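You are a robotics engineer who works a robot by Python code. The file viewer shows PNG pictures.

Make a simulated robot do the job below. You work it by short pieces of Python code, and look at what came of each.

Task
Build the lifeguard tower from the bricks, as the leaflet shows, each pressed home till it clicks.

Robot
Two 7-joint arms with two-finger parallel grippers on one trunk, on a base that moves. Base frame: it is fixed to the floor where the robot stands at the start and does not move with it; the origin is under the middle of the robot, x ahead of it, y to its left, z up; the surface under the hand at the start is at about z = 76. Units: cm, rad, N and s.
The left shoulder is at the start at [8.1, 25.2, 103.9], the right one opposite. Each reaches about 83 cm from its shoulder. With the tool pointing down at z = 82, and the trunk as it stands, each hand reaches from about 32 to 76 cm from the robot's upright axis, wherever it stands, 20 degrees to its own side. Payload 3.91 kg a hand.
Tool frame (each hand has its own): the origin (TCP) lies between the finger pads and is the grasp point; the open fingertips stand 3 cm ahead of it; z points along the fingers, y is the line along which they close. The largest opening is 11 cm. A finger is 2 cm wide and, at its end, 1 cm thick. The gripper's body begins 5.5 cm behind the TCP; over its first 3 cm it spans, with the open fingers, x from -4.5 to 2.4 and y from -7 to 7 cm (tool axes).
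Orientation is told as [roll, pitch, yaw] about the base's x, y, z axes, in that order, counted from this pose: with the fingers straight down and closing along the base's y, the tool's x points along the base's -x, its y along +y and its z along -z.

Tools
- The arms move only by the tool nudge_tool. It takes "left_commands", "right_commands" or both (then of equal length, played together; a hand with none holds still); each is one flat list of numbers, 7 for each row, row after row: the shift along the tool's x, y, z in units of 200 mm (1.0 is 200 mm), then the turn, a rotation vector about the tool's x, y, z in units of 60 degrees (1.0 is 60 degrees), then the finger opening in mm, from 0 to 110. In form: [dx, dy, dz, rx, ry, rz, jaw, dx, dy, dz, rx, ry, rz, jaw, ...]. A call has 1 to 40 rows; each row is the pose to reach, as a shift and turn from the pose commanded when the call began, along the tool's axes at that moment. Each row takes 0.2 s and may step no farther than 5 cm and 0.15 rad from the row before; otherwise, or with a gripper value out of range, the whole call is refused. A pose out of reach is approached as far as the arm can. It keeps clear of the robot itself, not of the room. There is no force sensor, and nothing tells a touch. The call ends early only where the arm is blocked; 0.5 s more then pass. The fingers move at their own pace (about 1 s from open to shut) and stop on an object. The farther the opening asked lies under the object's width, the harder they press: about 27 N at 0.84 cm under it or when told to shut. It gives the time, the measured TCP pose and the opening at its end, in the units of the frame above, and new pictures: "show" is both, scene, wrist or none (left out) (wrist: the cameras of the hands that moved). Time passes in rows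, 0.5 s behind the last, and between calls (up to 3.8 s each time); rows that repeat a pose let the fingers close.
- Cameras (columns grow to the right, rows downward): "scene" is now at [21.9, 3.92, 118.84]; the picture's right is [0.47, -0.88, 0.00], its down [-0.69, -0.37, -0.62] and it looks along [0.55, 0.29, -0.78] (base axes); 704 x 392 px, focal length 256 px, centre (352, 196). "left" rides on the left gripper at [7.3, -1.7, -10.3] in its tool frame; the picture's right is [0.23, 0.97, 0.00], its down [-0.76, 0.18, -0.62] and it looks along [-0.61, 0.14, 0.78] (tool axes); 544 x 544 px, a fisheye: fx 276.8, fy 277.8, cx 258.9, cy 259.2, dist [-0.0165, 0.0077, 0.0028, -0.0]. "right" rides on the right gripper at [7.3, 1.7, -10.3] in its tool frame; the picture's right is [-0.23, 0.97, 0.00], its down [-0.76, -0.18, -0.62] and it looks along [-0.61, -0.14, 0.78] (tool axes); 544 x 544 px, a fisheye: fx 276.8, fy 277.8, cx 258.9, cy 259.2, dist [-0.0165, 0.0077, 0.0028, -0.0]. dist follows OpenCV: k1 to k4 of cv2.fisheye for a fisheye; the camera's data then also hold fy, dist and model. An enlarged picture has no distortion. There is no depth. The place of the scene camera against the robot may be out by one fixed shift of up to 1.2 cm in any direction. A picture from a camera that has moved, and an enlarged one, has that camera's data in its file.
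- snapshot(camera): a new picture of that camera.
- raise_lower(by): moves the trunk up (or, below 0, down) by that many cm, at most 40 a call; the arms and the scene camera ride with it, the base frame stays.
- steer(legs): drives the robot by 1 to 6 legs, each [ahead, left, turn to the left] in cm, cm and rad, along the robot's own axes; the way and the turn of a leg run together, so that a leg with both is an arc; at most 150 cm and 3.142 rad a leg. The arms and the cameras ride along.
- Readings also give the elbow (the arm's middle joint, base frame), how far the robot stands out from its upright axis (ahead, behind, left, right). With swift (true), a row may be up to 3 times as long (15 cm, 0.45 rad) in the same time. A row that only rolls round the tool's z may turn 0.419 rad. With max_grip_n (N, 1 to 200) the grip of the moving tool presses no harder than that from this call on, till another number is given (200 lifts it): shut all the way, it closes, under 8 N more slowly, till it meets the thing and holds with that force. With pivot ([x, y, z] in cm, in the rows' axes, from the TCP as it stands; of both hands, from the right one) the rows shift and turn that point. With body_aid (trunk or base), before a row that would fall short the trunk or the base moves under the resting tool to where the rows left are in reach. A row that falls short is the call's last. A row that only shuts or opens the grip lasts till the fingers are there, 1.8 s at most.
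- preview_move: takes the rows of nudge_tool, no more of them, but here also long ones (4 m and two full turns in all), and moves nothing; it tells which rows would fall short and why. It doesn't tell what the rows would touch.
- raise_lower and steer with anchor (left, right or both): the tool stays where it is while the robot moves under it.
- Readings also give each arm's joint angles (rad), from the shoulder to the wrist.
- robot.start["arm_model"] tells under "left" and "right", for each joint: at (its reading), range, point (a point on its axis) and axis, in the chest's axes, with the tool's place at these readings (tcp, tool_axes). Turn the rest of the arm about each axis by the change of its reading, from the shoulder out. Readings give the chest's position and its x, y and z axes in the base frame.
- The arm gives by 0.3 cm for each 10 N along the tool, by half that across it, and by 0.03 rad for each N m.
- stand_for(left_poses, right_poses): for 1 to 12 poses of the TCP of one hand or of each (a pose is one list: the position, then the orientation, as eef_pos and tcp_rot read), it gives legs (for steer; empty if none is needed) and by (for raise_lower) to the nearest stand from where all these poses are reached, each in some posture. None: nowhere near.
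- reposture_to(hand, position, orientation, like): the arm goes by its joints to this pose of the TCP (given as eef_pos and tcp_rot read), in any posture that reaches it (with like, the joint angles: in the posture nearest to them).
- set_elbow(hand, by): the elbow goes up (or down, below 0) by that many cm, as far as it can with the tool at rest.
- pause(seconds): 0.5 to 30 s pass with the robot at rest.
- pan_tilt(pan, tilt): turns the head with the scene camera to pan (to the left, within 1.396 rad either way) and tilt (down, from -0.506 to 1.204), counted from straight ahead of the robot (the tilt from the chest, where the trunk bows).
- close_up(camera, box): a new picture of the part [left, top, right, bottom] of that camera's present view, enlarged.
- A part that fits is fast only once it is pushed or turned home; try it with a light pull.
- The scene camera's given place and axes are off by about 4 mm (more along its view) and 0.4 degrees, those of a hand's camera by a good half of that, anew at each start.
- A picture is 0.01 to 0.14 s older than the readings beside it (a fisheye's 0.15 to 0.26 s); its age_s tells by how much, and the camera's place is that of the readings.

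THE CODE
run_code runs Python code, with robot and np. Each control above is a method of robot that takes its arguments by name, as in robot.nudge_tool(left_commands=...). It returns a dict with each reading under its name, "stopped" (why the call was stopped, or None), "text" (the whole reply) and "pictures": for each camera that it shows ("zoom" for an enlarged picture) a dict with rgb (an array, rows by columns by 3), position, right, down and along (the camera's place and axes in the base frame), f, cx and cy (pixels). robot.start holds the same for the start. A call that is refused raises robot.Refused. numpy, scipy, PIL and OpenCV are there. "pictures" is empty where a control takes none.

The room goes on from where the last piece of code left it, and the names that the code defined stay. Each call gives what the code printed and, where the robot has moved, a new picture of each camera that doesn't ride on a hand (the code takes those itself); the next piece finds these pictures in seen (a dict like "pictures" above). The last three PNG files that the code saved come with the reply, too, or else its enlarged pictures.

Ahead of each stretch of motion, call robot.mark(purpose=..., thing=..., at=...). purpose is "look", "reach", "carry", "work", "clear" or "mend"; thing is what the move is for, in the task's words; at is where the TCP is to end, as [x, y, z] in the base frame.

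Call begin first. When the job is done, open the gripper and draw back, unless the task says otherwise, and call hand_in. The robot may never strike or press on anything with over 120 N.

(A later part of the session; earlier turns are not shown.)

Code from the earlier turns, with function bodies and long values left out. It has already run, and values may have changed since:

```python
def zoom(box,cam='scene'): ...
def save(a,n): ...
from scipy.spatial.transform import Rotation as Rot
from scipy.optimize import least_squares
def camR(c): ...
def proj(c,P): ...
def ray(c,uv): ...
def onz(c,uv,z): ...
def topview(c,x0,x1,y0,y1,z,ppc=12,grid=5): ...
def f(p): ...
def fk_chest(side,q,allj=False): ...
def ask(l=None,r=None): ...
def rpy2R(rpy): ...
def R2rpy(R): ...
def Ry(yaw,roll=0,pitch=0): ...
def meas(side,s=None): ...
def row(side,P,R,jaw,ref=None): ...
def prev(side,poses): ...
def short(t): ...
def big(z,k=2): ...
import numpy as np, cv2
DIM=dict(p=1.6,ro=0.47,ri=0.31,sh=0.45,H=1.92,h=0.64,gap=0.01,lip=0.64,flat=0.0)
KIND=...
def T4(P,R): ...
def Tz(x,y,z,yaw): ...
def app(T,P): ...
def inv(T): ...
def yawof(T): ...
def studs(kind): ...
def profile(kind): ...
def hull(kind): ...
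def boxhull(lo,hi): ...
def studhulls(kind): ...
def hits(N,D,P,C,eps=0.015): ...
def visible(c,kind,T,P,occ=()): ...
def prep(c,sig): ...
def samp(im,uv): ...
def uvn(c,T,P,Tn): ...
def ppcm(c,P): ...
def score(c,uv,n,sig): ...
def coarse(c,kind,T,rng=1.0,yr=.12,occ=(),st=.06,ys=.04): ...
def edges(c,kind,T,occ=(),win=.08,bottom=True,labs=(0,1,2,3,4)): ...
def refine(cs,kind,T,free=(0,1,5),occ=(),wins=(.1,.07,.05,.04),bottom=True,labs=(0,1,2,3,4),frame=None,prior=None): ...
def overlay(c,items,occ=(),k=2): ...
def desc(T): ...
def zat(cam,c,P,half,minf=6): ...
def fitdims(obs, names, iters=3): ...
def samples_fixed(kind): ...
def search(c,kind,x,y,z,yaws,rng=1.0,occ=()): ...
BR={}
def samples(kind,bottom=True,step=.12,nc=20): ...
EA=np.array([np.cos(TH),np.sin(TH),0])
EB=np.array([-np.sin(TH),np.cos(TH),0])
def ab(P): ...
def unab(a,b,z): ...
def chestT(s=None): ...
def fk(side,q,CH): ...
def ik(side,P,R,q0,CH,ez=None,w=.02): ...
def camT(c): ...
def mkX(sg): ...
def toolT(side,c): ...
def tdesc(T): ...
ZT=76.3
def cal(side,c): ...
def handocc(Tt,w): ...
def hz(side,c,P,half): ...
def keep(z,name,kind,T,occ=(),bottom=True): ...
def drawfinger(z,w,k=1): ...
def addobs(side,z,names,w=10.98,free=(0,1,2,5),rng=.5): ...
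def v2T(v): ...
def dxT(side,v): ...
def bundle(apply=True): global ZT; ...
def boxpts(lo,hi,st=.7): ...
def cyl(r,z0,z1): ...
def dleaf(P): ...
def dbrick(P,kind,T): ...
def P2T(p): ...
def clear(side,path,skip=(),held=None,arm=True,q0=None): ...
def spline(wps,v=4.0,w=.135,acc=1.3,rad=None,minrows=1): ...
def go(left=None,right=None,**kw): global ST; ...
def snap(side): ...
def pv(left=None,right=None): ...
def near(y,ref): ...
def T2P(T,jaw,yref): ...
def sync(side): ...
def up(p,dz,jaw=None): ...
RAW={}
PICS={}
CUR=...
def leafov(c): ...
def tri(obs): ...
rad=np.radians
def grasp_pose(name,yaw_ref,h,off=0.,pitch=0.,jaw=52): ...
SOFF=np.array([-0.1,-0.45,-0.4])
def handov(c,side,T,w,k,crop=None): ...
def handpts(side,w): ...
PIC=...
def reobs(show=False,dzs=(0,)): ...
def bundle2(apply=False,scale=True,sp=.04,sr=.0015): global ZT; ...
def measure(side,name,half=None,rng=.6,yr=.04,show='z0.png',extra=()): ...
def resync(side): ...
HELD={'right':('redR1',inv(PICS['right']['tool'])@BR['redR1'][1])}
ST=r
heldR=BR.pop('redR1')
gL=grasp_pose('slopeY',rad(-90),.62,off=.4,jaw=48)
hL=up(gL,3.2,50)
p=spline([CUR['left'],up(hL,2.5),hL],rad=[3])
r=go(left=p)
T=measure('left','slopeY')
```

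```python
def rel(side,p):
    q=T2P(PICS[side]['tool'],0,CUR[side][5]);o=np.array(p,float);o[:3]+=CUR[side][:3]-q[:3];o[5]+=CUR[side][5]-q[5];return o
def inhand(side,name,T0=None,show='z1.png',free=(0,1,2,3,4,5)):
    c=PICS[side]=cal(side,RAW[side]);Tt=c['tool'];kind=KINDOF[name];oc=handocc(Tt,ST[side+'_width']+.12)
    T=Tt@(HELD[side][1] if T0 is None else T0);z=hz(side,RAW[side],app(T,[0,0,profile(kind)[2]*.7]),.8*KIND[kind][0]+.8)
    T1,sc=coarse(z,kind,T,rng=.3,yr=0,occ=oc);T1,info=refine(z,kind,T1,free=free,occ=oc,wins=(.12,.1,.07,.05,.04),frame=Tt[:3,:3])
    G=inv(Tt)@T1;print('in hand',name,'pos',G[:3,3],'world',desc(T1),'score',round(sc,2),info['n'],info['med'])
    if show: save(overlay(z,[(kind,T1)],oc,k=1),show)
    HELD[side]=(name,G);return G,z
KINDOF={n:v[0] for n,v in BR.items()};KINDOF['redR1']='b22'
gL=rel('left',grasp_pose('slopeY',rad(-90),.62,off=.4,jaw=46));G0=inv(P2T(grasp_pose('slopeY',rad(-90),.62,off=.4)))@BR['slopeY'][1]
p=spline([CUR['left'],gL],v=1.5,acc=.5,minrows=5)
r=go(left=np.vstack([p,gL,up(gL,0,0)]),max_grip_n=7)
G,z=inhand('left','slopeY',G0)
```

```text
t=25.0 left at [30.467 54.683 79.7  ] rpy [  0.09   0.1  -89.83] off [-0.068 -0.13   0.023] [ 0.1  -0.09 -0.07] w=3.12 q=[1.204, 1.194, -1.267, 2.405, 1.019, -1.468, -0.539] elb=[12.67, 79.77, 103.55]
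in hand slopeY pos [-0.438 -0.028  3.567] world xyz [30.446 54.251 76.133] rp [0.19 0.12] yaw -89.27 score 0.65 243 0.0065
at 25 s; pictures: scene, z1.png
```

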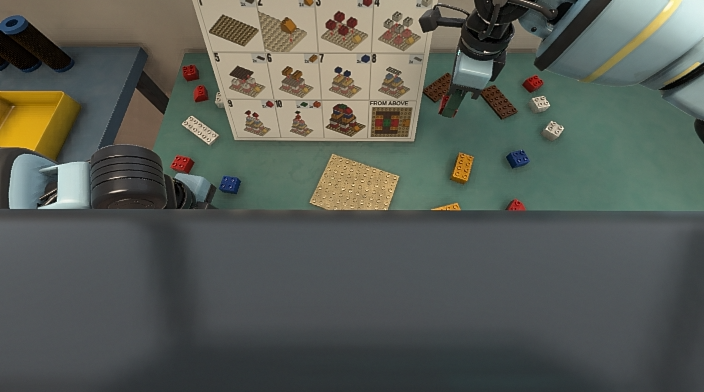

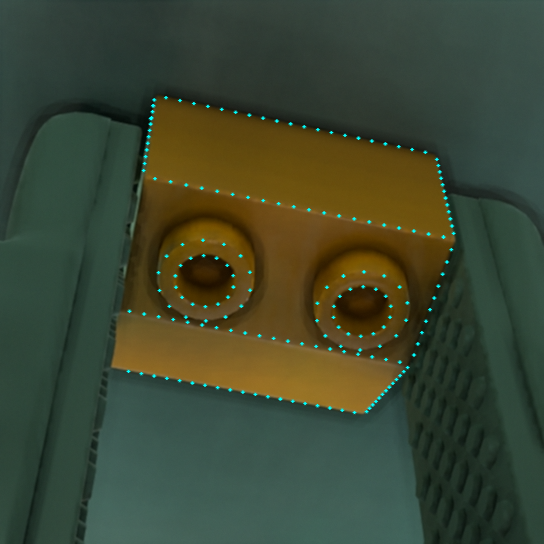

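```python
snap('right');Gr,zr_=inhand('right','redR1')
D0=dict(DIM)
def fitdims2(obs,names,iters=2):
    for it in range(iters):
        E=[]
        for c,kind,T,free,oc in obs:
            P,u,n,w,lab=edges(c,kind,T,oc,win=.05,labs=(0,1,2,3,4));P0=samples_fixed(kind);idx=[np.argmin(((P0-p)**2).sum(1)) for p in P];J=[]
            for nm in names: DIM[nm]+=1e-5;J.append((samples_fixed(kind)[idx]-P0[idx])/1e-5);DIM[nm]-=1e-5
            E.append((P,u,n,w,np.array(J)))
        def un(x):
            o=[];k=len(names)
            for c,kind,T,free,oc in obs:
                v=np.zeros(6);v[list(free)]=x[k:k+len(free)];k+=len(free);T2=T.copy();T2[:3,:3]=Rot.from_rotvec(v[3:]).as_matrix()@T[:3,:3];T2[:3,3]+=v[:3];o.append(T2)
            return o
        def res(x): return np.concatenate([((proj(ob[0],app(T,e[0]+np.tensordot(x[:len(names)],e[4],1)))-e[1])*e[2]).sum(1)*np.sqrt(e[3])/ppcm(ob[0],T[:3,3]) for ob,T,e in zip(obs,un(x),E)])
        s=least_squares(res,np.zeros(len(names)+sum(len(o[3]) for o in obs)),loss='cauchy',f_scale=.01,x_scale=.01)
        for o,T in zip(obs,un(s.x)): o[2]=T
        for nm,d in zip(names,s.x): DIM[nm]+=d
        print({k:round(float(DIM[k]),3) for k in names},np.median(abs(s.fun)).round(4),[o[2][2,3].round(3) for o in obs])
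obs=[]
for side,zz,n in(('right',g_redR1,'redR1'),('right',g_yel1,'yel1'),('right',PIC[-1][1],'yel2'),('right',PIC[-2][1],'brown1'),('right',g_base,'base')):
    zz=cal(side,zz);oc=handocc(zz['tool'],5.58);kind=KINDOF[n];T=heldR[1] if n=='redR1' else BR[n][1];T=Tz(0,0,75.77-T[2,3],0)@T
    T,sc=coarse(zz,kind,T,rng=.4,yr=.02,ys=.02,occ=oc);T,info=refine(zz,kind,T,free=(0,1,2,5),occ=oc);obs.append([zz,kind,T,(0,1,2,5),oc]);print(n,desc(T))
fitdims2(obs,['ro','ri','sh','h','gap','H'])
```

```text
in hand redR1 pos [ 0.023 -0.009  3.765] world xyz [60.161 12.665 85.924] rp [0.06 0.16] yaw -6.26 score 0.68 297 0.0039
redR1 xyz [60.077 12.651 75.786] rp [0. 0.] yaw -6.38
yel1 xyz [52.497  6.143 75.76 ] rp [0. 0.] yaw -12.91
yel2 xyz [40.989  9.622 75.781] rp [0. 0.] yaw -65.87
brown1 xyz [75.854 11.156 75.792] rp [0. 0.] yaw -41.24
base xyz [43.962 28.677 75.836] rp [0. 0.] yaw -101.73
{'ro': 0.463, 'ri': 0.281, 'sh': 0.424, 'h': 0.621, 'gap': 0.02, 'H': 1.876} 0.0093 [np.float64(75.744), np.float64(75.738), np.float64(75.774), np.float64(75.726), np.float64(75.782)]
{'ro': 0.463, 'ri': 0.281, 'sh': 0.424, 'h': 0.618, 'gap': 0.02, 'H': 1.876} 0.0094 [np.float64(75.746), np.float64(75.738), np.float64(75.774), np.float64(75.732), np.float64(75.786)]
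at 25 s; pictures: z1.png
```

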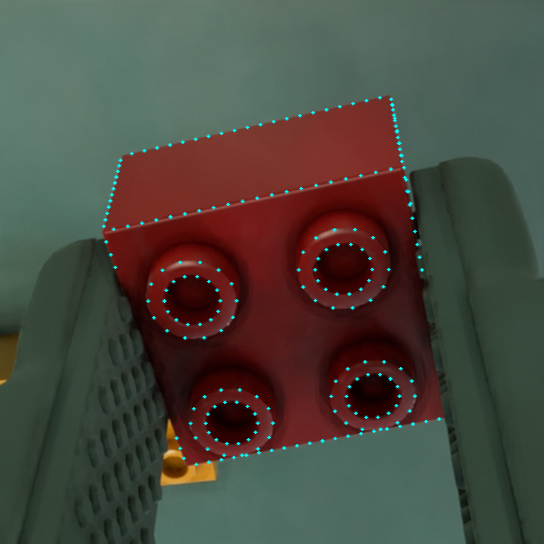

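```python
DIM.update(ro=.463,ri=.285,sh=.425,h=.62,gap=.02,H=1.89)
HB_,HP_=1.92,.64
z1=HP_;z2=z1+HB_;z3=z2+HB_;z4=z3+HP_;z5=z4+HB_;z6=z5+HB_;z7=z6+HP_;z8=z7+HB_
def slot(u,v,z,yaw=0): return Tz(u,v,z,yaw)
def place_pose(side,S,Tbase=None,yaw_ref=None,G=None):
    """tool pose that sets the held brick at slot S; the tool keeps its roll and pitch"""
    name,G_=HELD[side];G=G_ if G is None else G;kind=KINDOF[name];Tt=(BR['base'][1] if Tbase is None else Tbase)@S
    cur=T2P(PICS[side]['tool'],0,CUR[side][5]) if Tbase is not None else CUR[side].copy()
    Bw=P2T(cur)@G;sym={'b22':np.pi/2,'p22':np.pi/2,'slope':2*np.pi}.get(kind,np.pi)
    d=yawof(Tt)-yawof(Bw);yr=cur[5] if yaw_ref is None else yaw_ref;d+=sym*np.round((yr-cur[5]-d)/sym)
    p=cur.copy();p[5]+=d;p[:3]=Tt[:3,3]-rpy2R(p[3:6])@G[:3,3];p[3:5]=CUR[side][3:5];p[6]=0
    return p
BR['base'][1][2,3]=76.05
heldL=BR.pop('slopeY');SL=slot(6.4,0,z1,0)
pp=place_pose('left',SL,yaw_ref=rad(-101));hv=up(pp,1.1);print(pp)
p=spline([CUR['left'],up(CUR['left'],4.2),up(hv,3),hv],rad=[3,2.5]);print(len(p),clear('left',p,held=('slope',HELD['left'][1],3.15)));pv(left=p)
robot.mark(purpose='carry',thing='yellow slope brick',at=[float(x) for x in pp[:3]])
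r=go(left=p,max_grip_n=12)
G,z=inhand('left','slopeY');save(big(PICS['left']),'z0.png')
```

```text
[42.542 22.724 80.257  0.     0.    -1.773  0.   ]
13 ({'base': (0.7, (12, 'brick'))}, array([ 1.74,  0.08, -1.68,  1.75,  1.25, -1.5 , -0.24]))
left preview: every row is in reach
t=27.9 left at [42.398 22.614 81.359] rpy [   0.23   -0.02 -101.7 ] off [-0.144 -0.11   0.003] [-0.06 -0.22 -0.11] w=3.09 q=[1.557, 0.082, -1.499, 1.754, 1.098, -1.677, -0.311] elb=[36.51, 52.81, 98.5]
in hand slopeY pos [-0.466 -0.029  3.611] world xyz [42.289 22.159 77.749] rp [ 0.24 -0.02] yaw -101.35 score 0.66 240 0.0051
at 28 s; pictures: scene, z1.png, z0.png
```

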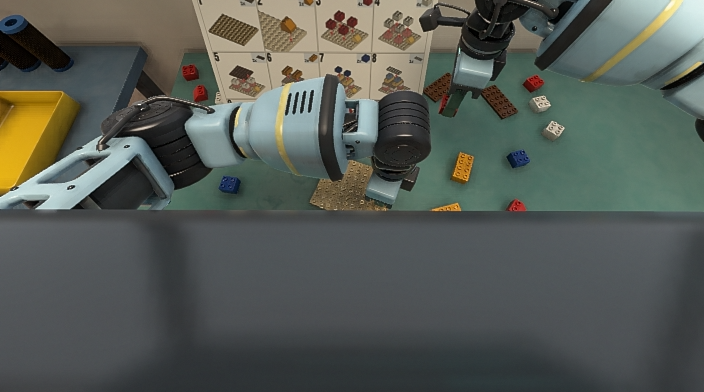

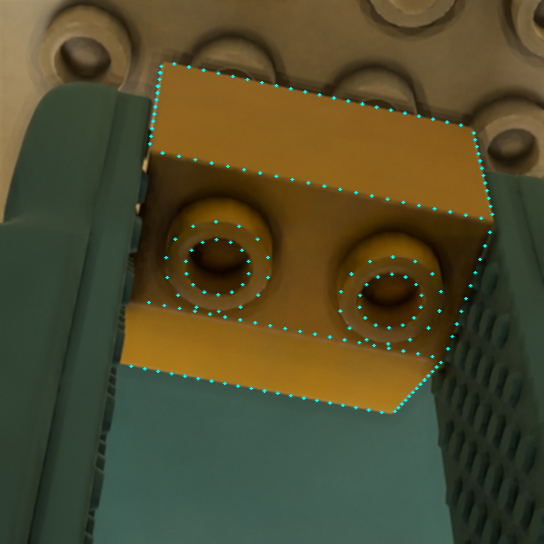

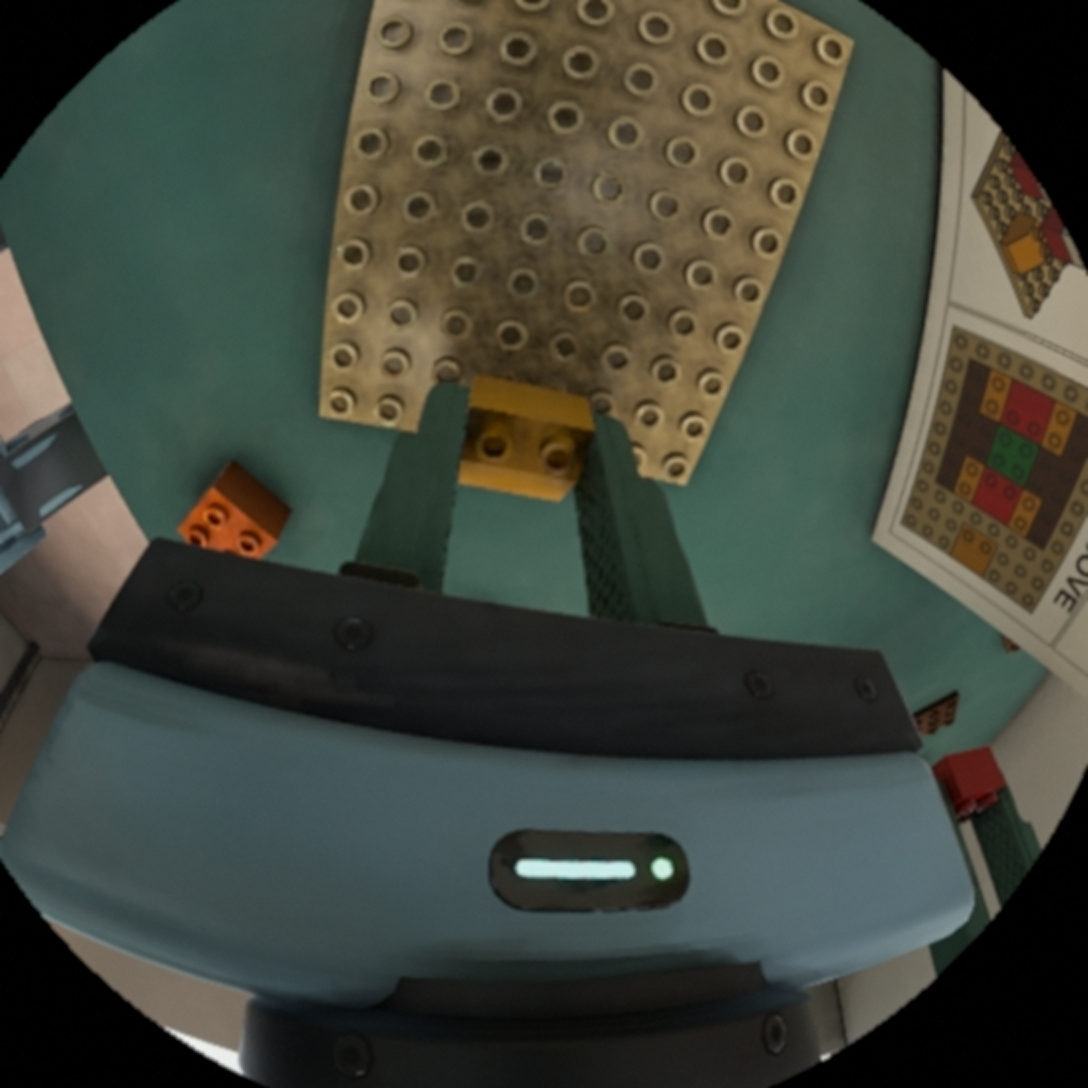

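```python
lib3=r'''
ASM={'base':('base',np.eye(4))}
def occ_of(kind,T,st=True): return [(hull(kind),T)]+([(h,T) for h in studhulls(kind)] if st and kind!='base' else [])
def shrink(kind):
    N,D=hull(kind);return N,D-.03
def asm_occ(Tb,skip,extra):
    o=list(extra)
    for n,(k,S) in ASM.items():
        if n!=skip and n!='base':
            o.append((shrink(k),Tb@S));H=profile(k)[2];top=[(N,D-np.r_[[.04]*9,.06]) for N,D in studhulls(k)];o+=[(h,Tb@S) for h in top]
    return o
def covered(n,P,lab):
    """points on studs that sit inside another brick"""
    k,S=ASM[n];W=app(S,P);c=np.zeros(len(P),bool)
    for m,(k2,S2) in ASM.items():
        if m!=n: N,D=hull(k2);c|=((app(inv(S2),W)@N.T-D)<-.02).all(1)
    return c
def fit_struct(cs,Tb,extra,free=(0,1,2,3,4,5),rng=.36,names=None,wins=(.1,.07,.05,.04),about=None,docoarse=True):
    names=names or list(ASM);Tb=Tb.copy()
    if docoarse:
        c=cs[0];Ps=[];Ts=[]
        for n in names:
            k,S=ASM[n];P,Tn,lab=samples(k,step=.25,nc=10,bottom=False);v=visible(c,k,Tb@S,P,asm_occ(Tb,n,extra))&(lab!=5)&~covered(n,P,lab);Ps.append(app(S,P[v]));Ts.append(Tn[v]@S[:3,:3].T)
        P=np.vstack(Ps);Tn=np.vstack(Ts)
        if len(P)>500: i=np.random.RandomState(0).choice(len(P),500,replace=False);P=P[i];Tn=Tn[i]
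        sig=max(.8,.035*ppcm(c,app(Tb,P).mean(0)));g=np.arange(-rng,rng+1e-6,.06);D=np.array([(a,b,z) for a in g for b in g for z in(-.2,0,.2)]);best=(-9,)
        for dy in(-.012,0,.012):
            T1=Tb@Tz(0,0,0,dy);uv,n_=uvn(c,T1,P,Tn);s=score(c,proj(c,app(T1,P)[None]+D[:,None]),n_[None],sig);i=s.argmax()
            if s[i]>best[0]: best=(s[i],Tz(*D[i],0)@T1)
        sc,Tb=best
    else: sc=0
    m=app(Tb,[0,0,0] if about is None else about);T0=Tb.copy();x=np.zeros(len(free));free=list(free)
    def mk(x):
        v=np.zeros(6);v[free]=x;return T4(m,np.eye(3))@v2T(v)@T4(-m,np.eye(3))@T0
    for win in wins:
        T=mk(x);E=[]
        for c in cs:
            for n in names:
                k,S=ASM[n];e=edges(c,k,T@S,asm_occ(T,n,extra),win,bottom=False)
                if len(e[0]):
                    ok=~covered(n,e[0],e[4]);E.append((c,app(S,e[0][ok]),e[1][ok],e[2][ok],e[3][ok],ppcm(c,m)))
        def res(x):
            T=mk(x);return np.concatenate([((proj(c,app(T,P))-u)*n).sum(1)*np.sqrt(w)/k for c,P,u,n,w,k in E])
        s=least_squares(res,x,loss='cauchy',f_scale=.012,x_scale=.01);x=s.x
    return mk(x),dict(score=round(float(sc),2),n=len(s.fun),med=round(float(np.median(abs(s.fun))),4))
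def asm_overlay(c,Tb,extra,more=(),k=1):
    return overlay(c,[(kk,Tb@S,asm_occ(Tb,n,extra)) for n,(kk,S) in ASM.items()]+list(more),k=k)
def align(side,S,wide=6.0,show=True,rng=.36,free=(0,1,2,3,4,5),gfree=(0,1,2,3,4,5)):
    name=HELD[side][0];kind=KINDOF[name];G,zi=inhand(side,name,show=None,free=gfree);Tt=PICS[side]['tool'];hoc=handocc(Tt,ST[side+'_width']+.12)
    extra=hoc+occ_of(kind,Tt@G);Tb=BR['base'][1];P=app(Tb@S,[0,0,0]);cs=[hz(side,RAW[side],P+Tt[:3,0]*[1,1,0]*1.5,wide),hz(side,RAW[side],P+Tt[:3,0]*[1,1,0]*1.0,3.2)]
    T,info=fit_struct(cs,Tb,extra,free=free,rng=rng,about=S[:3,3]);E=inv(T@S)@Tt@G;sym={'b22':90,'p22':90,'slope':360}.get(kind,180)
    e=np.degrees(Rot.from_matrix(E[:3,:3]).as_euler('xyz'));e[2]=(e[2]+sym/2)%sym-sym/2
    print('base',desc(T),info);print('>> brick minus slot (slot axes):',E[:3,3].round(3),'tilt/yaw',e.round(2))
    if show: save(np.hstack([asm_overlay(cs[0],T,extra,[(kind,Tt@G,hoc)]),asm_overlay(cs[1],T,extra,[(kind,Tt@G,hoc)])]),'z0.png')
    LAST.update(T=T,E=E,e=e,cs=cs);return T,E
LAST={}
'''
open('lib3.py','w').write(lib3);exec(lib3)
import time;t0=time.time();T,E=align('left',SL);print(time.time()-t0)
```

```text
in hand slopeY pos [-0.476 -0.032  3.638] world xyz [42.284 22.15  77.721] rp [ 0.25 -0.02] yaw -101.41 score 0.67 238 0.0047
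base xyz [43.508 28.549 75.771] rp [-1.78  0.17] yaw -101.49 {'score': 0.32, 'n': 949, 'med': 0.0157}
>> brick minus slot (slot axes): [0.109 0.014 1.331] tilt/yaw [ 2.02 -0.19  0.07]
5.74731707572937
at 28 s; pictures: z0.png
```

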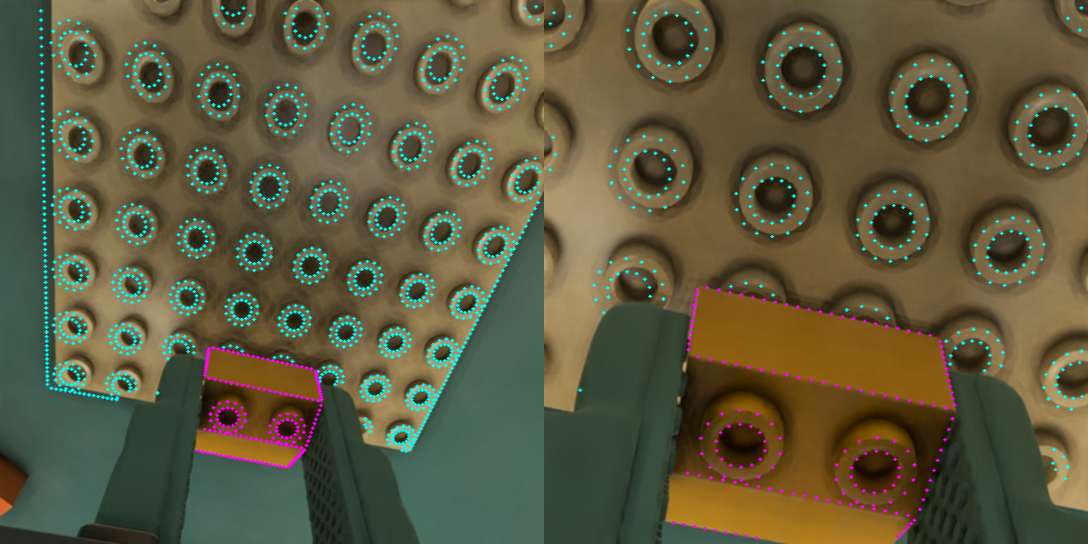

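```python
from scipy.optimize import minimize
def coarse_pts(cs,Pl,Tl,Tb,m,rng=.36,zr=.3,dyaws=(-.012,0,.012)):
    """Pl,Tl: per picture, points and tangents in the body's frame"""
    c=cs[0];d=m-c['position'];d=d/abs(d[2]);g=np.arange(-rng,rng+1e-6,.06)
    D=np.array([np.array([a,b,0])+d*z for a in g for b in g for z in np.arange(-zr,zr+.01,.15)]);sig=max(.8,.03*ppcm(c,m));cand=[]
    P,Tn=Pl[0],Tl[0]
    if len(P)>350: i=np.random.RandomState(0).choice(len(P),350,replace=False);P=P[i];Tn=Tn[i]
    M=T4(m,np.eye(3))
    for dy in dyaws:
        T1=M@Tz(0,0,0,dy)@inv(M)@Tb;uv,n_=uvn(c,T1,P,Tn);s=score(c,proj(c,app(T1,P)[None]+D[:,None]),n_[None],round(sig,1))
        for i in np.argsort(-s)[:2]: cand.append((s[i],Tz(*D[i],0)@T1))
    cand=sorted(cand,key=lambda a:-a[0])[:3];out=[]
    for _,T1 in cand:
        N=[uvn(c,T1,P,Tn)[1] for c,P,Tn in zip(cs,Pl,Tl)]
        def mk(x): return Tz(*(np.array([x[0],x[1],0])+d*x[2]*3),0)@M@Tz(0,0,0,x[3]/5)@inv(M)@T1
        def f(x): T=mk(x);return -np.mean([score(c,proj(c,app(T,P)),n,round(max(.8,.02*ppcm(c,m)),1)) for c,P,n in zip(cs,Pl,N) if len(P)])
        s=minimize(f,np.zeros(4),method='Nelder-Mead',options=dict(initial_simplex=np.vstack([np.zeros(4),np.eye(4)*.04]),xatol=.004,fatol=1e-3,maxfev=120));out.append((-s.fun,mk(s.x)))
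    return max(out,key=lambda a:a[0])
_fs=fit_struct
def fit_struct2(cs,Tb,extra,free=(0,1,2,3,4,5),rng=.36,names=None,about=None):
    names=names or list(ASM);Pl=[];Tl=[]
    for c in cs:
        Ps=[];Ts=[]
        for n in names:
            k,S=ASM[n];P,Tn,lab=samples(k,step=.2,nc=12,bottom=False);v=visible(c,k,Tb@S,P,asm_occ(Tb,n,extra))&(lab!=5)&~covered(n,P,lab);Ps.append(app(S,P[v]));Ts.append(Tn[v]@S[:3,:3].T)
        Pl.append(np.vstack(Ps));Tl.append(np.vstack(Ts))
    sc,T=coarse_pts(cs,Pl,Tl,Tb,app(Tb,[0,0,1] if about is None else about),rng)
    T,info=_fs(cs,T,extra,free=free,names=names,wins=(.05,.04,.035),about=about,docoarse=False);info['score']=round(float(sc),2);return T,info
fit_struct=fit_struct2
t0=time.time();T,E=align('left',SL);print(time.time()-t0)
```

```text
in hand slopeY pos [-0.467 -0.029  3.613] world xyz [42.29  22.159 77.747] rp [ 0.3  -0.02] yaw -101.32 score 0.67 239 0.0054
base xyz [43.573 28.434 75.407] rp [ 0.21 -0.01] yaw -101.19 {'score': 0.69, 'n': 1473, 'med': 0.0081}
>> brick minus slot (slot axes): [ 0.006 -0.034  1.698] tilt/yaw [ 0.09 -0.01 -0.13]
5.351414203643799
at 28 s; pictures: z0.png
```

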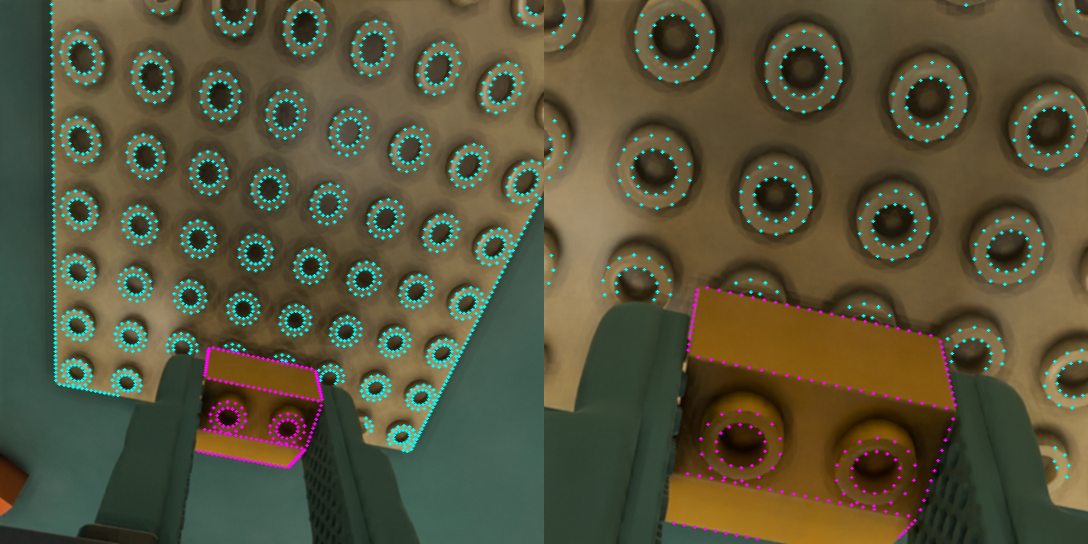

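```python
print(LAST['cs'][0]['age_s'],ST['clock'])
r=robot.pause(seconds=0.5);ST=r;snap('left');print(tdesc(PICS['left']['tool']),r['clock'],r['left_width'])
T,E=align('left',SL)
```

```text
0.221 27.9
[42.406 22.643 81.4  ] rpy [   0.25   -0.02 -101.66] 28.4 3.09
in hand slopeY pos [-0.477 -0.03   3.64 ] world xyz [42.295 22.177 77.761] rp [ 0.33 -0.02] yaw -101.33 score 0.66 237 0.0046
base xyz [43.558 28.51  75.989] rp [0.09 0.1 ] yaw -101.13 {'score': 0.67, 'n': 1396, 'med': 0.0079}
>> brick minus slot (slot axes): [ 0.054 -0.014  1.144] tilt/yaw [ 0.24 -0.12 -0.2 ]
at 28 s; pictures: scene, z0.png
```

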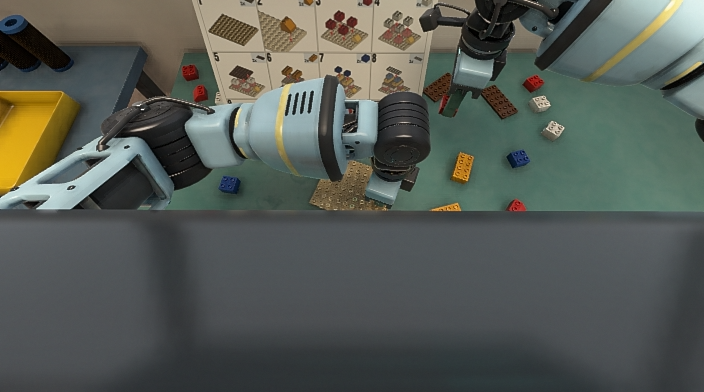

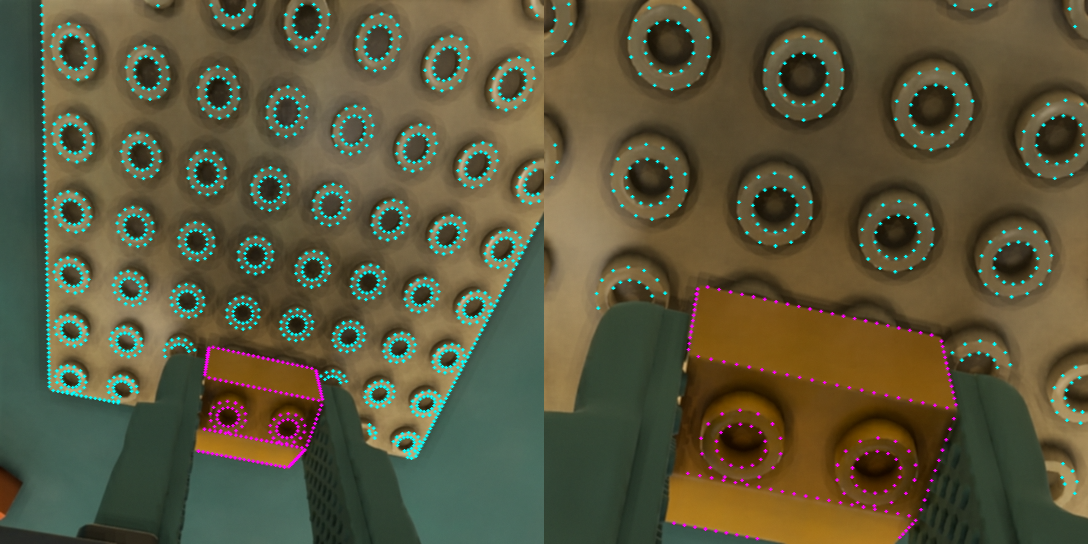

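```python
def seat_pose(side,S):
    """commanded pose at which the held brick is just seated, from the last alignment"""
    T=LAST['T'];Tt=PICS[side]['tool'];G=HELD[side][1];B=Tt@G;d=-rad(LAST['e'][2]);p=CUR[side].copy();p[5]+=d
    off=B[:3,3]-Tt[:3,3];p[:3]+=(T@S)[:3,3]-(Tt[:3,3]+Rot.from_euler('z',d).apply(off));p[6]=0;return p
PIC=[];PIC.append(('left',LAST['cs'][0],['base'],3.2))
BR['base'][1]=Tz(T[0,3],T[1,3],T[2,3],yawof(T))
sp=seat_pose('left',SL);print(sp,CUR['left'])
robot.mark(purpose='work',thing='yellow slope brick',at=[float(x) for x in sp[:3]])
r=go(left=[up(sp,d) for d in(.95,.7,.5,.3,.1,-.1,-.3,-.3,-.3)],max_grip_n=14)
T,E=align('left',SL)
```

```text
[42.567 22.777 80.213  0.     0.    -1.769  0.   ] [42.542 22.724 81.357  0.     0.    -1.773  0.   ]
t=30.3 left at [42.569 22.749 80.231] rpy [   0.13   -0.13 -101.45] off [ 0.002 -0.028  0.318] [-0.15 -0.1  -0.06] w=3.08 q=[1.541, 0.084, -1.511, 1.735, 1.084, -1.658, -0.326] elb=[35.91, 53.07, 98.1]
in hand slopeY pos [-0.479 -0.029  3.633] world xyz [42.452 22.275 76.599] rp [ 0.22 -0.21] yaw -101.14 score 0.66 242 0.006
base xyz [43.699 28.571 75.941] rp [0.2  0.06] yaw -101.12 {'score': 0.64, 'n': 1310, 'med': 0.0085}
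>> brick minus slot (slot axes): [ 0.018 -0.007  0.024] tilt/yaw [ 0.02 -0.26 -0.02]
at 30 s; pictures: scene, z0.png
```

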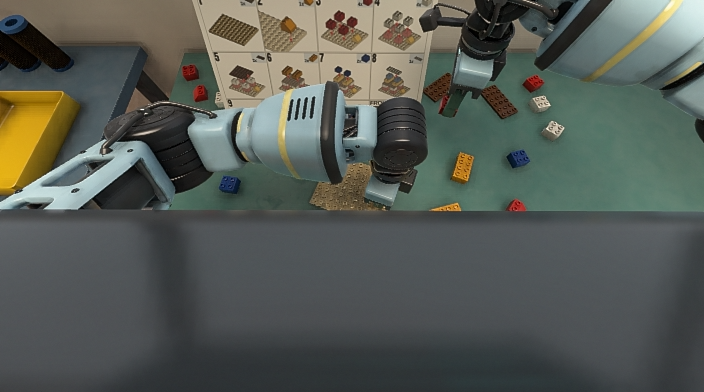

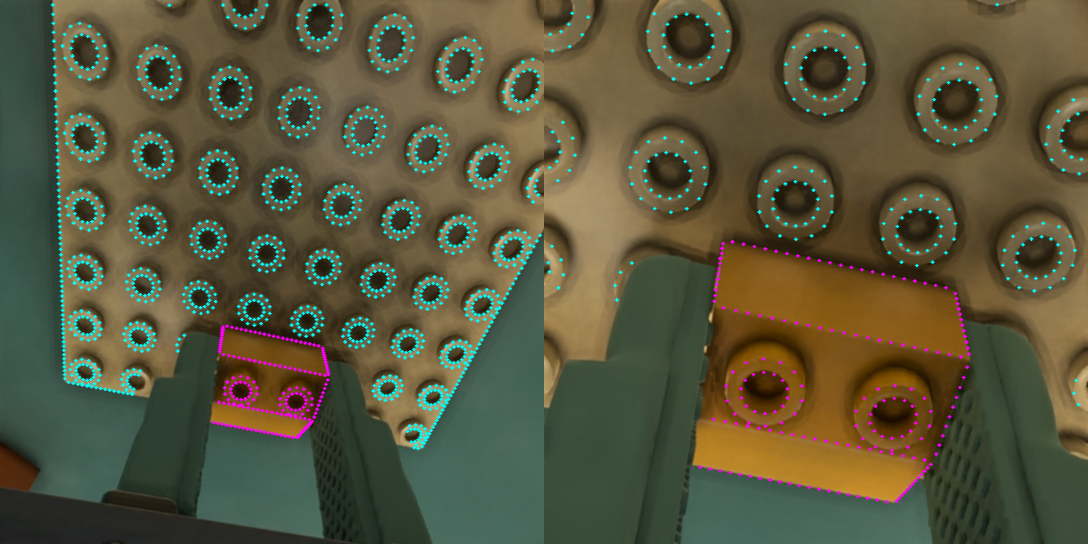

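```python
r=go(left=[up(sp,d) for d in(-.05,.15,.25,.25,.25)])
T,E=align('left',SL)
```

```text
t=31.4 left at [42.627 22.678 80.479] rpy [   0.03   -0.22 -101.39] off [ 0.059 -0.099  0.016] [-0.22  0.01 -0.  ] w=3.08 q=[1.545, 0.086, -1.508, 1.74, 1.087, -1.662, -0.323] elb=[36.32, 53.13, 97.88]
in hand slopeY pos [-0.479 -0.023  3.628] world xyz [42.509 22.198 76.852] rp [ 0.16 -0.3 ] yaw -101.03 score 0.67 238 0.0058
base xyz [43.743 28.497 76.183] rp [ 0.1  -0.02] yaw -101.06 {'score': 0.64, 'n': 1298, 'med': 0.008}
>> brick minus slot (slot axes): [ 0.019 -0.002  0.027] tilt/yaw [ 0.06 -0.28  0.03]
at 31 s; pictures: scene, z0.png
```

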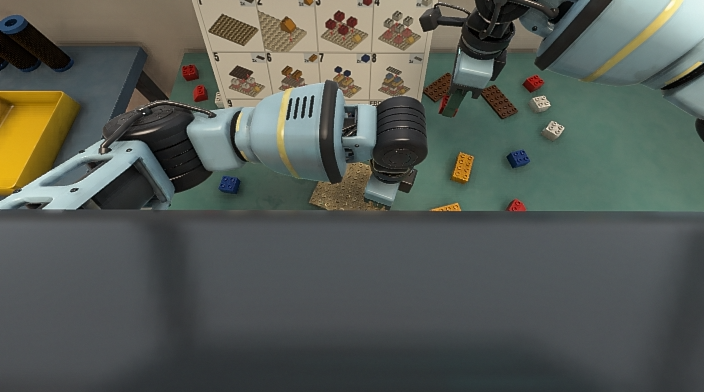

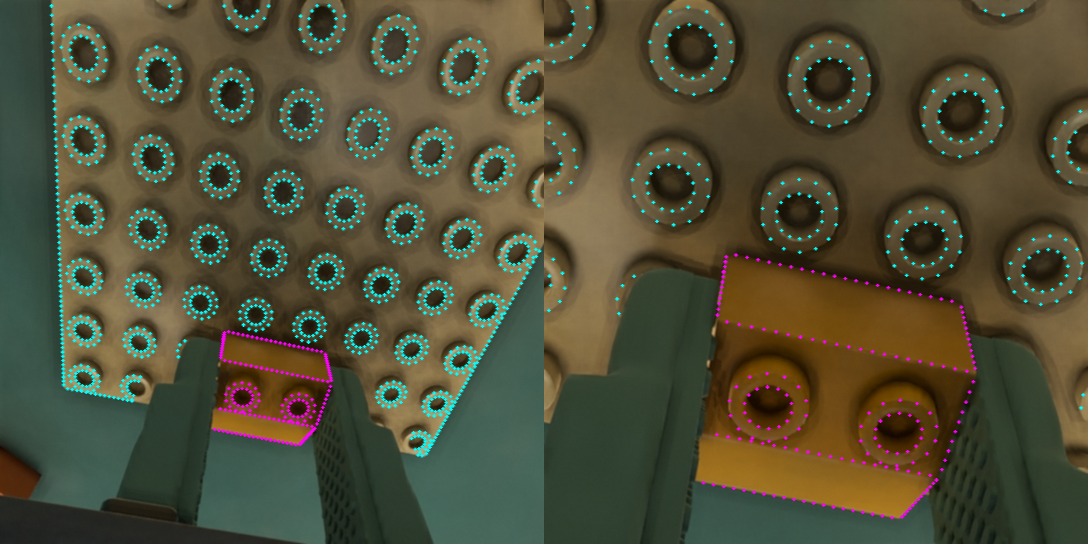

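```python
def hold(p,n=2): return np.vstack([p]+[p[-1:]]*n)
def delay(side,p,n): return np.vstack([CUR[side][None]]*n+[p]) if n>0 else p
def commit(side,S,dz=0):
    name=HELD[side][0];kind=KINDOF[name];ASM[name]=(kind,S);T=LAST['T'];BR['base'][1]=Tz(T[0,3],T[1,3],76.0,yawof(T));del HELD[side];upd_asm()
def upd_asm():
    for n,(k,S) in ASM.items():
        if n!='base': BR[n]=[k,BR['base'][1]@S]
def release(side,sp,thing,jaw=44,rise=2.0,n0=1):
    robot.mark(purpose='clear',thing=thing,at=[float(x) for x in up(sp,rise)[:3]])
    return go(**{side:[up(sp,-.03)]*(n0+1)+[up(sp,-.03,jaw),up(sp,rise*.25,jaw),up(sp,rise,jaw)]})
ZT=76.0
for n in BR: BR[n][1][2,3]=ZT
commit('left',SL);release('left',sp,'yellow slope brick')
gL=grasp_pose('redL1',rad(-94),.62,jaw=46);hL=up(gL,3.0,50)
pl=spline([CUR['left'],up(CUR['left'],3.5),up(hL,3),hL],rad=[3,3])
S1=slot(1.6,3.2,z1);ppR=place_pose('right',S1,yaw_ref=rad(-101));hv=up(ppR,1.1)
pr_=spline([CUR['right'],up(hv,5.5)+np.r_[1.5*EA-3*EB,0,0,0,0],hv],rad=[4]);pr_=delay('right',pr_,len(pl)-len(pr_))
print(len(pl),len(pr_),clear('left',pl,skip=['redL1']),clear('right',pr_,held=('b22',HELD['right'][1],3.15)));pv(pl,pr_)
print([round(float(np.linalg.norm(a[:3]-b[:3])),1) for a,b in zip(pl,pr_)])
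```

```text
t=33.0 left at [42.6   22.707 82.134] rpy [   0.11   -0.31 -101.53] off [ 0.033 -0.07  -0.079] [-0.33 -0.05 -0.14] w=4.36 q=[1.564, 0.086, -1.482, 1.765, 1.112, -1.695, -0.309] elb=[36.36, 53.23, 98.56]
16 16 ({'slopeY': (1.2, (0, 'finger')), 'base': (3.0, (0, 'finger'))}, array([ 0.97,  1.02, -0.58,  1.9 ,  1.12, -1.71, -1.23])) ({'base': (0.7, (15, 'brick')), 'slopeY': (1.4, (14, 'brick'))}, array([ 1.85,  0.33, -1.76,  1.84, -1.82,  1.38,  0.34]))
left preview: every row is in reach
right preview: right hand would fall short: row 12, 13, 14, 15, 16 (row 12: the arm would meet the other arm; short by 1.8 cm and 0.017 rad; the last pose is in reach with the trunk moved by -25.0 cm; with body_aid the robot looks for a place from which the rows are in reach)
[21.2, 21.0, 22.6, 25.1, 27.8, 30.7, 33.8, 36.3, 37.8, 38.3, 38.8, 39.4, 40.4, 41.8, 41.6, 41.3]
at 33 s; pictures: scene
```

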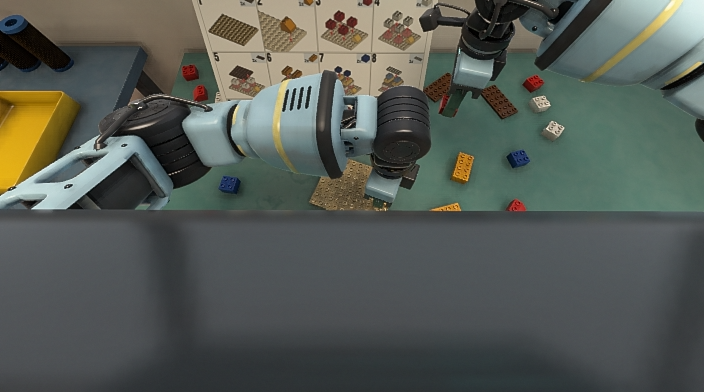

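```python
def pv(left=None,right=None):
    a={};n=max(len(p) for p in(left,right) if p is not None);idx=np.unique(np.linspace(0,n-1,min(40,n)).round().astype(int))
    for k,p in(('left',left),('right',right)):
        if p is not None:
            ref=(CUR[k][:3],rpy2R(CUR[k][3:6]));p=np.array(p);p=hold(p,n-len(p))[idx]
            a[k+'_commands']=[float(x) for q in p for x in row(k,q[:3],rpy2R(q[3:6]),np.clip(q[6],0,110),ref)]
    try: t=robot.preview_move(**a)['text']
    except robot.Refused as ex: t='REF '+str(ex)
    print('preview:',t[:500]);return t.startswith('every row')
assert pv(pl,pr_)
robot.mark(purpose='carry',thing='red brick',at=[float(x) for x in ppR[:3]])
r=go(left=hold(pl),right=hold(pr_),max_grip_n=14)
T,E=align('right',S1);measure('left','redL1',show='z1.png')
```

```text
preview: every row is in reach
t=36.8 left at [42.805 67.381 82.474] rpy [ -0.2    0.08 -94.2 ] off [ 0.082 -0.02  -0.146] [0.09 0.19 0.06] w=4.99 q=[1.492, 1.194, -1.274, 1.888, 1.319, -1.433, -1.129] elb=[15.21, 79.68, 106.26]
t=36.8 right at [46.597 26.356 81.685] rpy [  -0.03    0.05 -101.1 ] off [0.015 0.079 0.18 ] [-0.13  0.01 -0.01] w=3.11 q=[1.634, 0.342, -1.51, 1.843, -1.958, 1.595, 0.274] elb=[46.3, -4.53, 101.04]
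in hand redR1 pos [0.019 0.003 3.771] world xyz [46.601 26.377 77.914] rp [-0.02 -0.13] yaw -10.99 score 0.6 286 0.0078
base xyz [43.817 28.786 76.003] rp [-0.08 -0.27] yaw -101.16 {'score': 0.7, 'n': 1986, 'med': 0.0095}
>> brick minus slot (slot axes): [ 0.233 -0.004  1.266] tilt/yaw [ 0.25 -0.21  0.17]
redL1 xyz [42.839 67.377 75.85 ] rp [0. 0.] yaw -3.96 score 0.73 359 0.0078 moved [ 0.12 -0.02 -0.15]
at 37 s; pictures: scene, z0.png, z1.png
```

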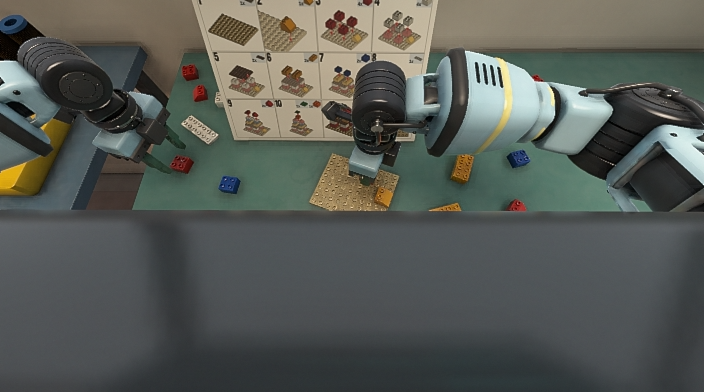

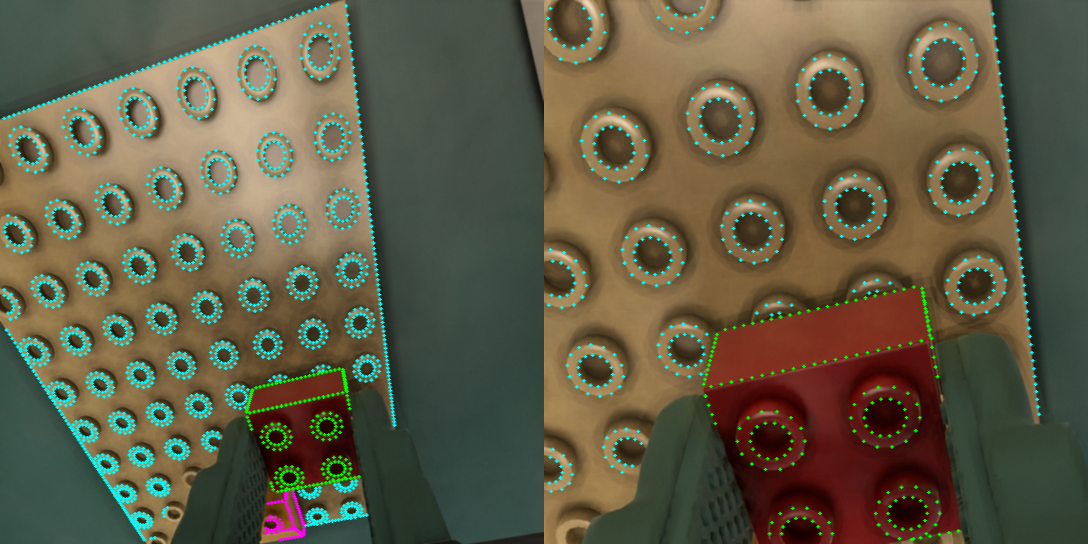

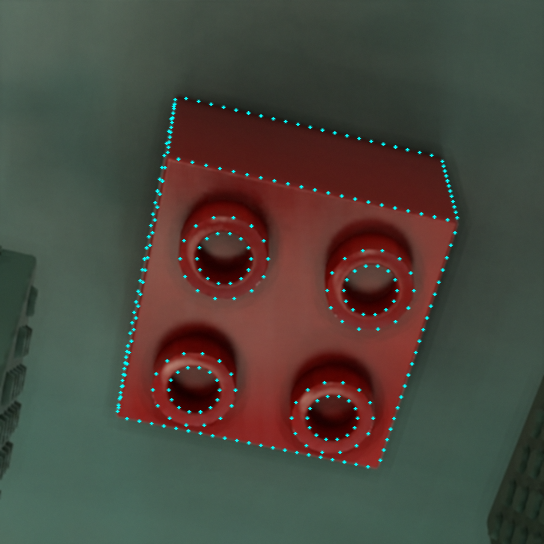

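```python
def press(side,S,thing,over=.35,grip=14,dirv=None):
    T=LAST['T'];BR['base'][1]=Tz(T[0,3],T[1,3],T[2,3],yawof(T));sp=seat_pose(side,S);h=CUR[side][2]-sp[2];LAST['sp']=sp
    robot.mark(purpose='work',thing=thing,at=[float(x) for x in sp[:3]])
    ds=[d for d in(h-.2,.85,.62,.42,.22,.02) if d<=h-.19+1e-9]
    ds=sorted(set(round(d,2) for d in ds if d>0),reverse=True)
    rows=[up(sp,d) for d in ds];dv=np.array([0,0,-1.]) if dirv is None else dirv
    k=max(2,int(np.ceil(over/.2)))
    for d in list(np.linspace(0,over,k+1)[1:])+[over,over]: p=sp.copy();p[:3]+=dv*d;rows.append(p)
    go(**{side:rows},max_grip_n=grip);LAST['zp']=PICS[side]['tool'][2,3]
    T,E=align(side,S);ok=abs(E[2,3])<.1 and np.hypot(*E[:2,3])<.1 and abs(LAST['e'][:2]).max()<1.5;LAST['Ep']=E.copy();print('SEATED' if ok else 'NOT SEATED');return ok
def pull(side,S,lift=.28):
    sp=LAST['sp'];go(**{side:[up(sp,d) for d in(0,lift*.7,lift,lift,lift)]});dz=PICS[side]['tool'][2,3]-LAST['zp']
    T,E=align(side,S);gap=E[2,3]-LAST['Ep'][2,3];ok=gap<.06;print('pull: hand rose',round(dz,2),'gap grew',round(gap,3),'FAST' if ok else 'LOOSE');return ok
def put(side,S,thing,jaw=44,rise=2.0,**kw):
    if press(side,S,thing,**kw) and pull(side,S):
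        commit(side,S);release(side,LAST['sp'],thing,jaw,rise);return True
    return False
put('right',S1,'red brick')
```

```text
t=38.9 right at [46.577 26.407 80.424] rpy [  -0.03    0.05 -101.1 ] off [-0.052 -0.091  0.536] [-0.13  0.    0.15] w=3.11 q=[1.618, 0.332, -1.524, 1.817, -1.979, 1.576, 0.264] elb=[46.25, -4.35, 100.63]
in hand redR1 pos [ 0.01  -0.002  3.782] world xyz [46.575 26.421 76.642] rp [ 0.01 -0.06] yaw -11.01 score 0.64 287 0.0074
base xyz [43.744 28.626 75.916] rp [-0.22 -0.23] yaw -101.06 {'score': 0.7, 'n': 1946, 'med': 0.0095}
>> brick minus slot (slot axes): [ 0.024 -0.001  0.091] tilt/yaw [ 0.24 -0.28  0.05]
SEATED
t=40.0 right at [46.629 26.391 80.651] rpy [   0.     -0.08 -101.1 ] off [ 0.    -0.107  0.133] [-0.27 -0.    0.16] w=3.11 q=[1.62, 0.333, -1.522, 1.822, -1.976, 1.58, 0.267] elb=[46.22, -4.04, 100.44]
in hand redR1 pos [ 0.008 -0.003  3.787] world xyz [46.627 26.395 76.863] rp [-0.1  -0.13] yaw -11.02 score 0.64 287 0.0077
base xyz [43.8   28.598 76.164] rp [-0.17 -0.34] yaw -101.05 {'score': 0.69, 'n': 1927, 'med': 0.0095}
>> brick minus slot (slot axes): [ 0.025 -0.005  0.059] tilt/yaw [ 0.24 -0.29  0.02]
pull: hand rose 0.23 gap grew -0.033 FAST
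t=41.7 right at [46.61  26.35  82.467] rpy [  -0.04    0.03 -101.22] off [-0.019 -0.148  0.229] [-0.14  0.02  0.04] w=4.39 q=[1.644, 0.337, -1.499, 1.847, -1.948, 1.609, 0.279] elb=[46.25, -4.19, 101.09]
at 42 s; pictures: scene, z0.png
```

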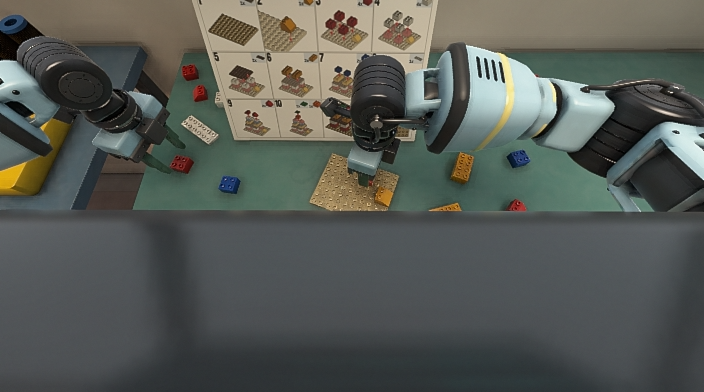

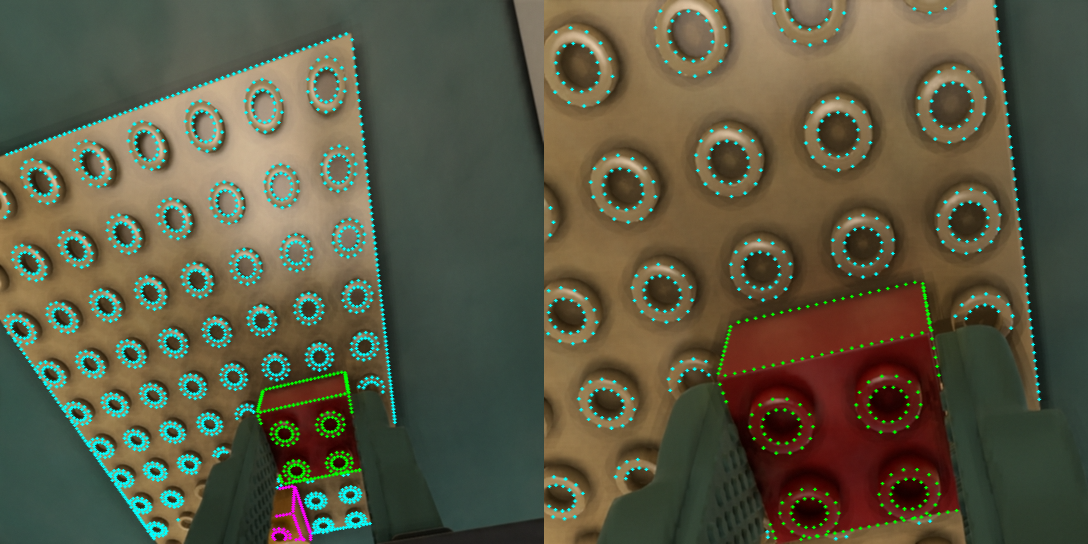

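```python
def seatcheck(side,name,cs=None,show='z0.png'):
    k,S=ASM[name];Tb=BR['base'][1];P=app(Tb@S,[0,0,1])
    if side=='scene':
        c0=robot.snapshot(camera='scene')['pictures']['scene'];cs=[zat('scene',c0,P,7)];extra=[];Tb=Tz(*SOFF,0)@Tb
        for s_ in('left','right'): extra+=handocc(Tz(*SOFF,0)@P2T(CUR[s_]),ST[s_+'_width'])
    else:
        Tt=PICS[side]['tool'];extra=handocc(Tt,ST[side+'_width']+.12);cs=cs or [hz(side,RAW[side],P+Tt[:3,0]*1.5,6),hz(side,RAW[side],P+Tt[:3,0]*.6,3.2)]
    T,info=fit_struct(cs,Tb,extra,names=[n for n in ASM if n!=name],about=S[:3,3]);oc=asm_occ(T,name,extra)
    T1,i1=refine(cs,k,T@S,free=(2,),occ=oc,wins=(.08,.05,.04),bottom=False,labs=(0,1,2));T2,i2=refine(cs,k,T1,free=(0,1,2,5),occ=oc,wins=(.05,.04),bottom=False,labs=(0,1,2))
    print(name,'base',desc(T),info,'| z only',(inv(T@S)@T1)[2,3].round(3),i1['med'],'| free',(inv(T@S)@T2)[:3,3],i2['med'])
    if show: save(np.hstack([asm_overlay(c,T,extra) for c in cs]),show)
    return T
r=robot.pause(seconds=.5);ST=r;snap('right')
seatcheck('right','redR1');seatcheck('right','slopeY',show='z1.png');seatcheck('scene','slopeY',show='z2.png')
```

```text
redR1 base xyz [43.792 28.618 76.024] rp [-0.24 -0.24] yaw -101.16 {'score': 0.7, 'n': 2247, 'med': 0.0096} | z only 0.113 0.0112 | free [ 0.054 -0.016  0.016] 0.0108
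slopeY base xyz [43.795 28.624 76.027] rp [-0.25 -0.08] yaw -101.21 {'score': 0.65, 'n': 1654, 'med': 0.0088} | z only 0.045 0.0096 | free [-0.132  0.039  0.197] 0.0087
slopeY base xyz [43.514 28.176 75.756] rp [-0.34 -0.12] yaw -101.34 {'score': 0.53, 'n': 1111, 'med': 0.0121} | z only 0.037 0.0095 | free [-0.007 -0.054  0.168] 0.0099
at 42 s; pictures: scene, z0.png, z1.png, z2.png
```

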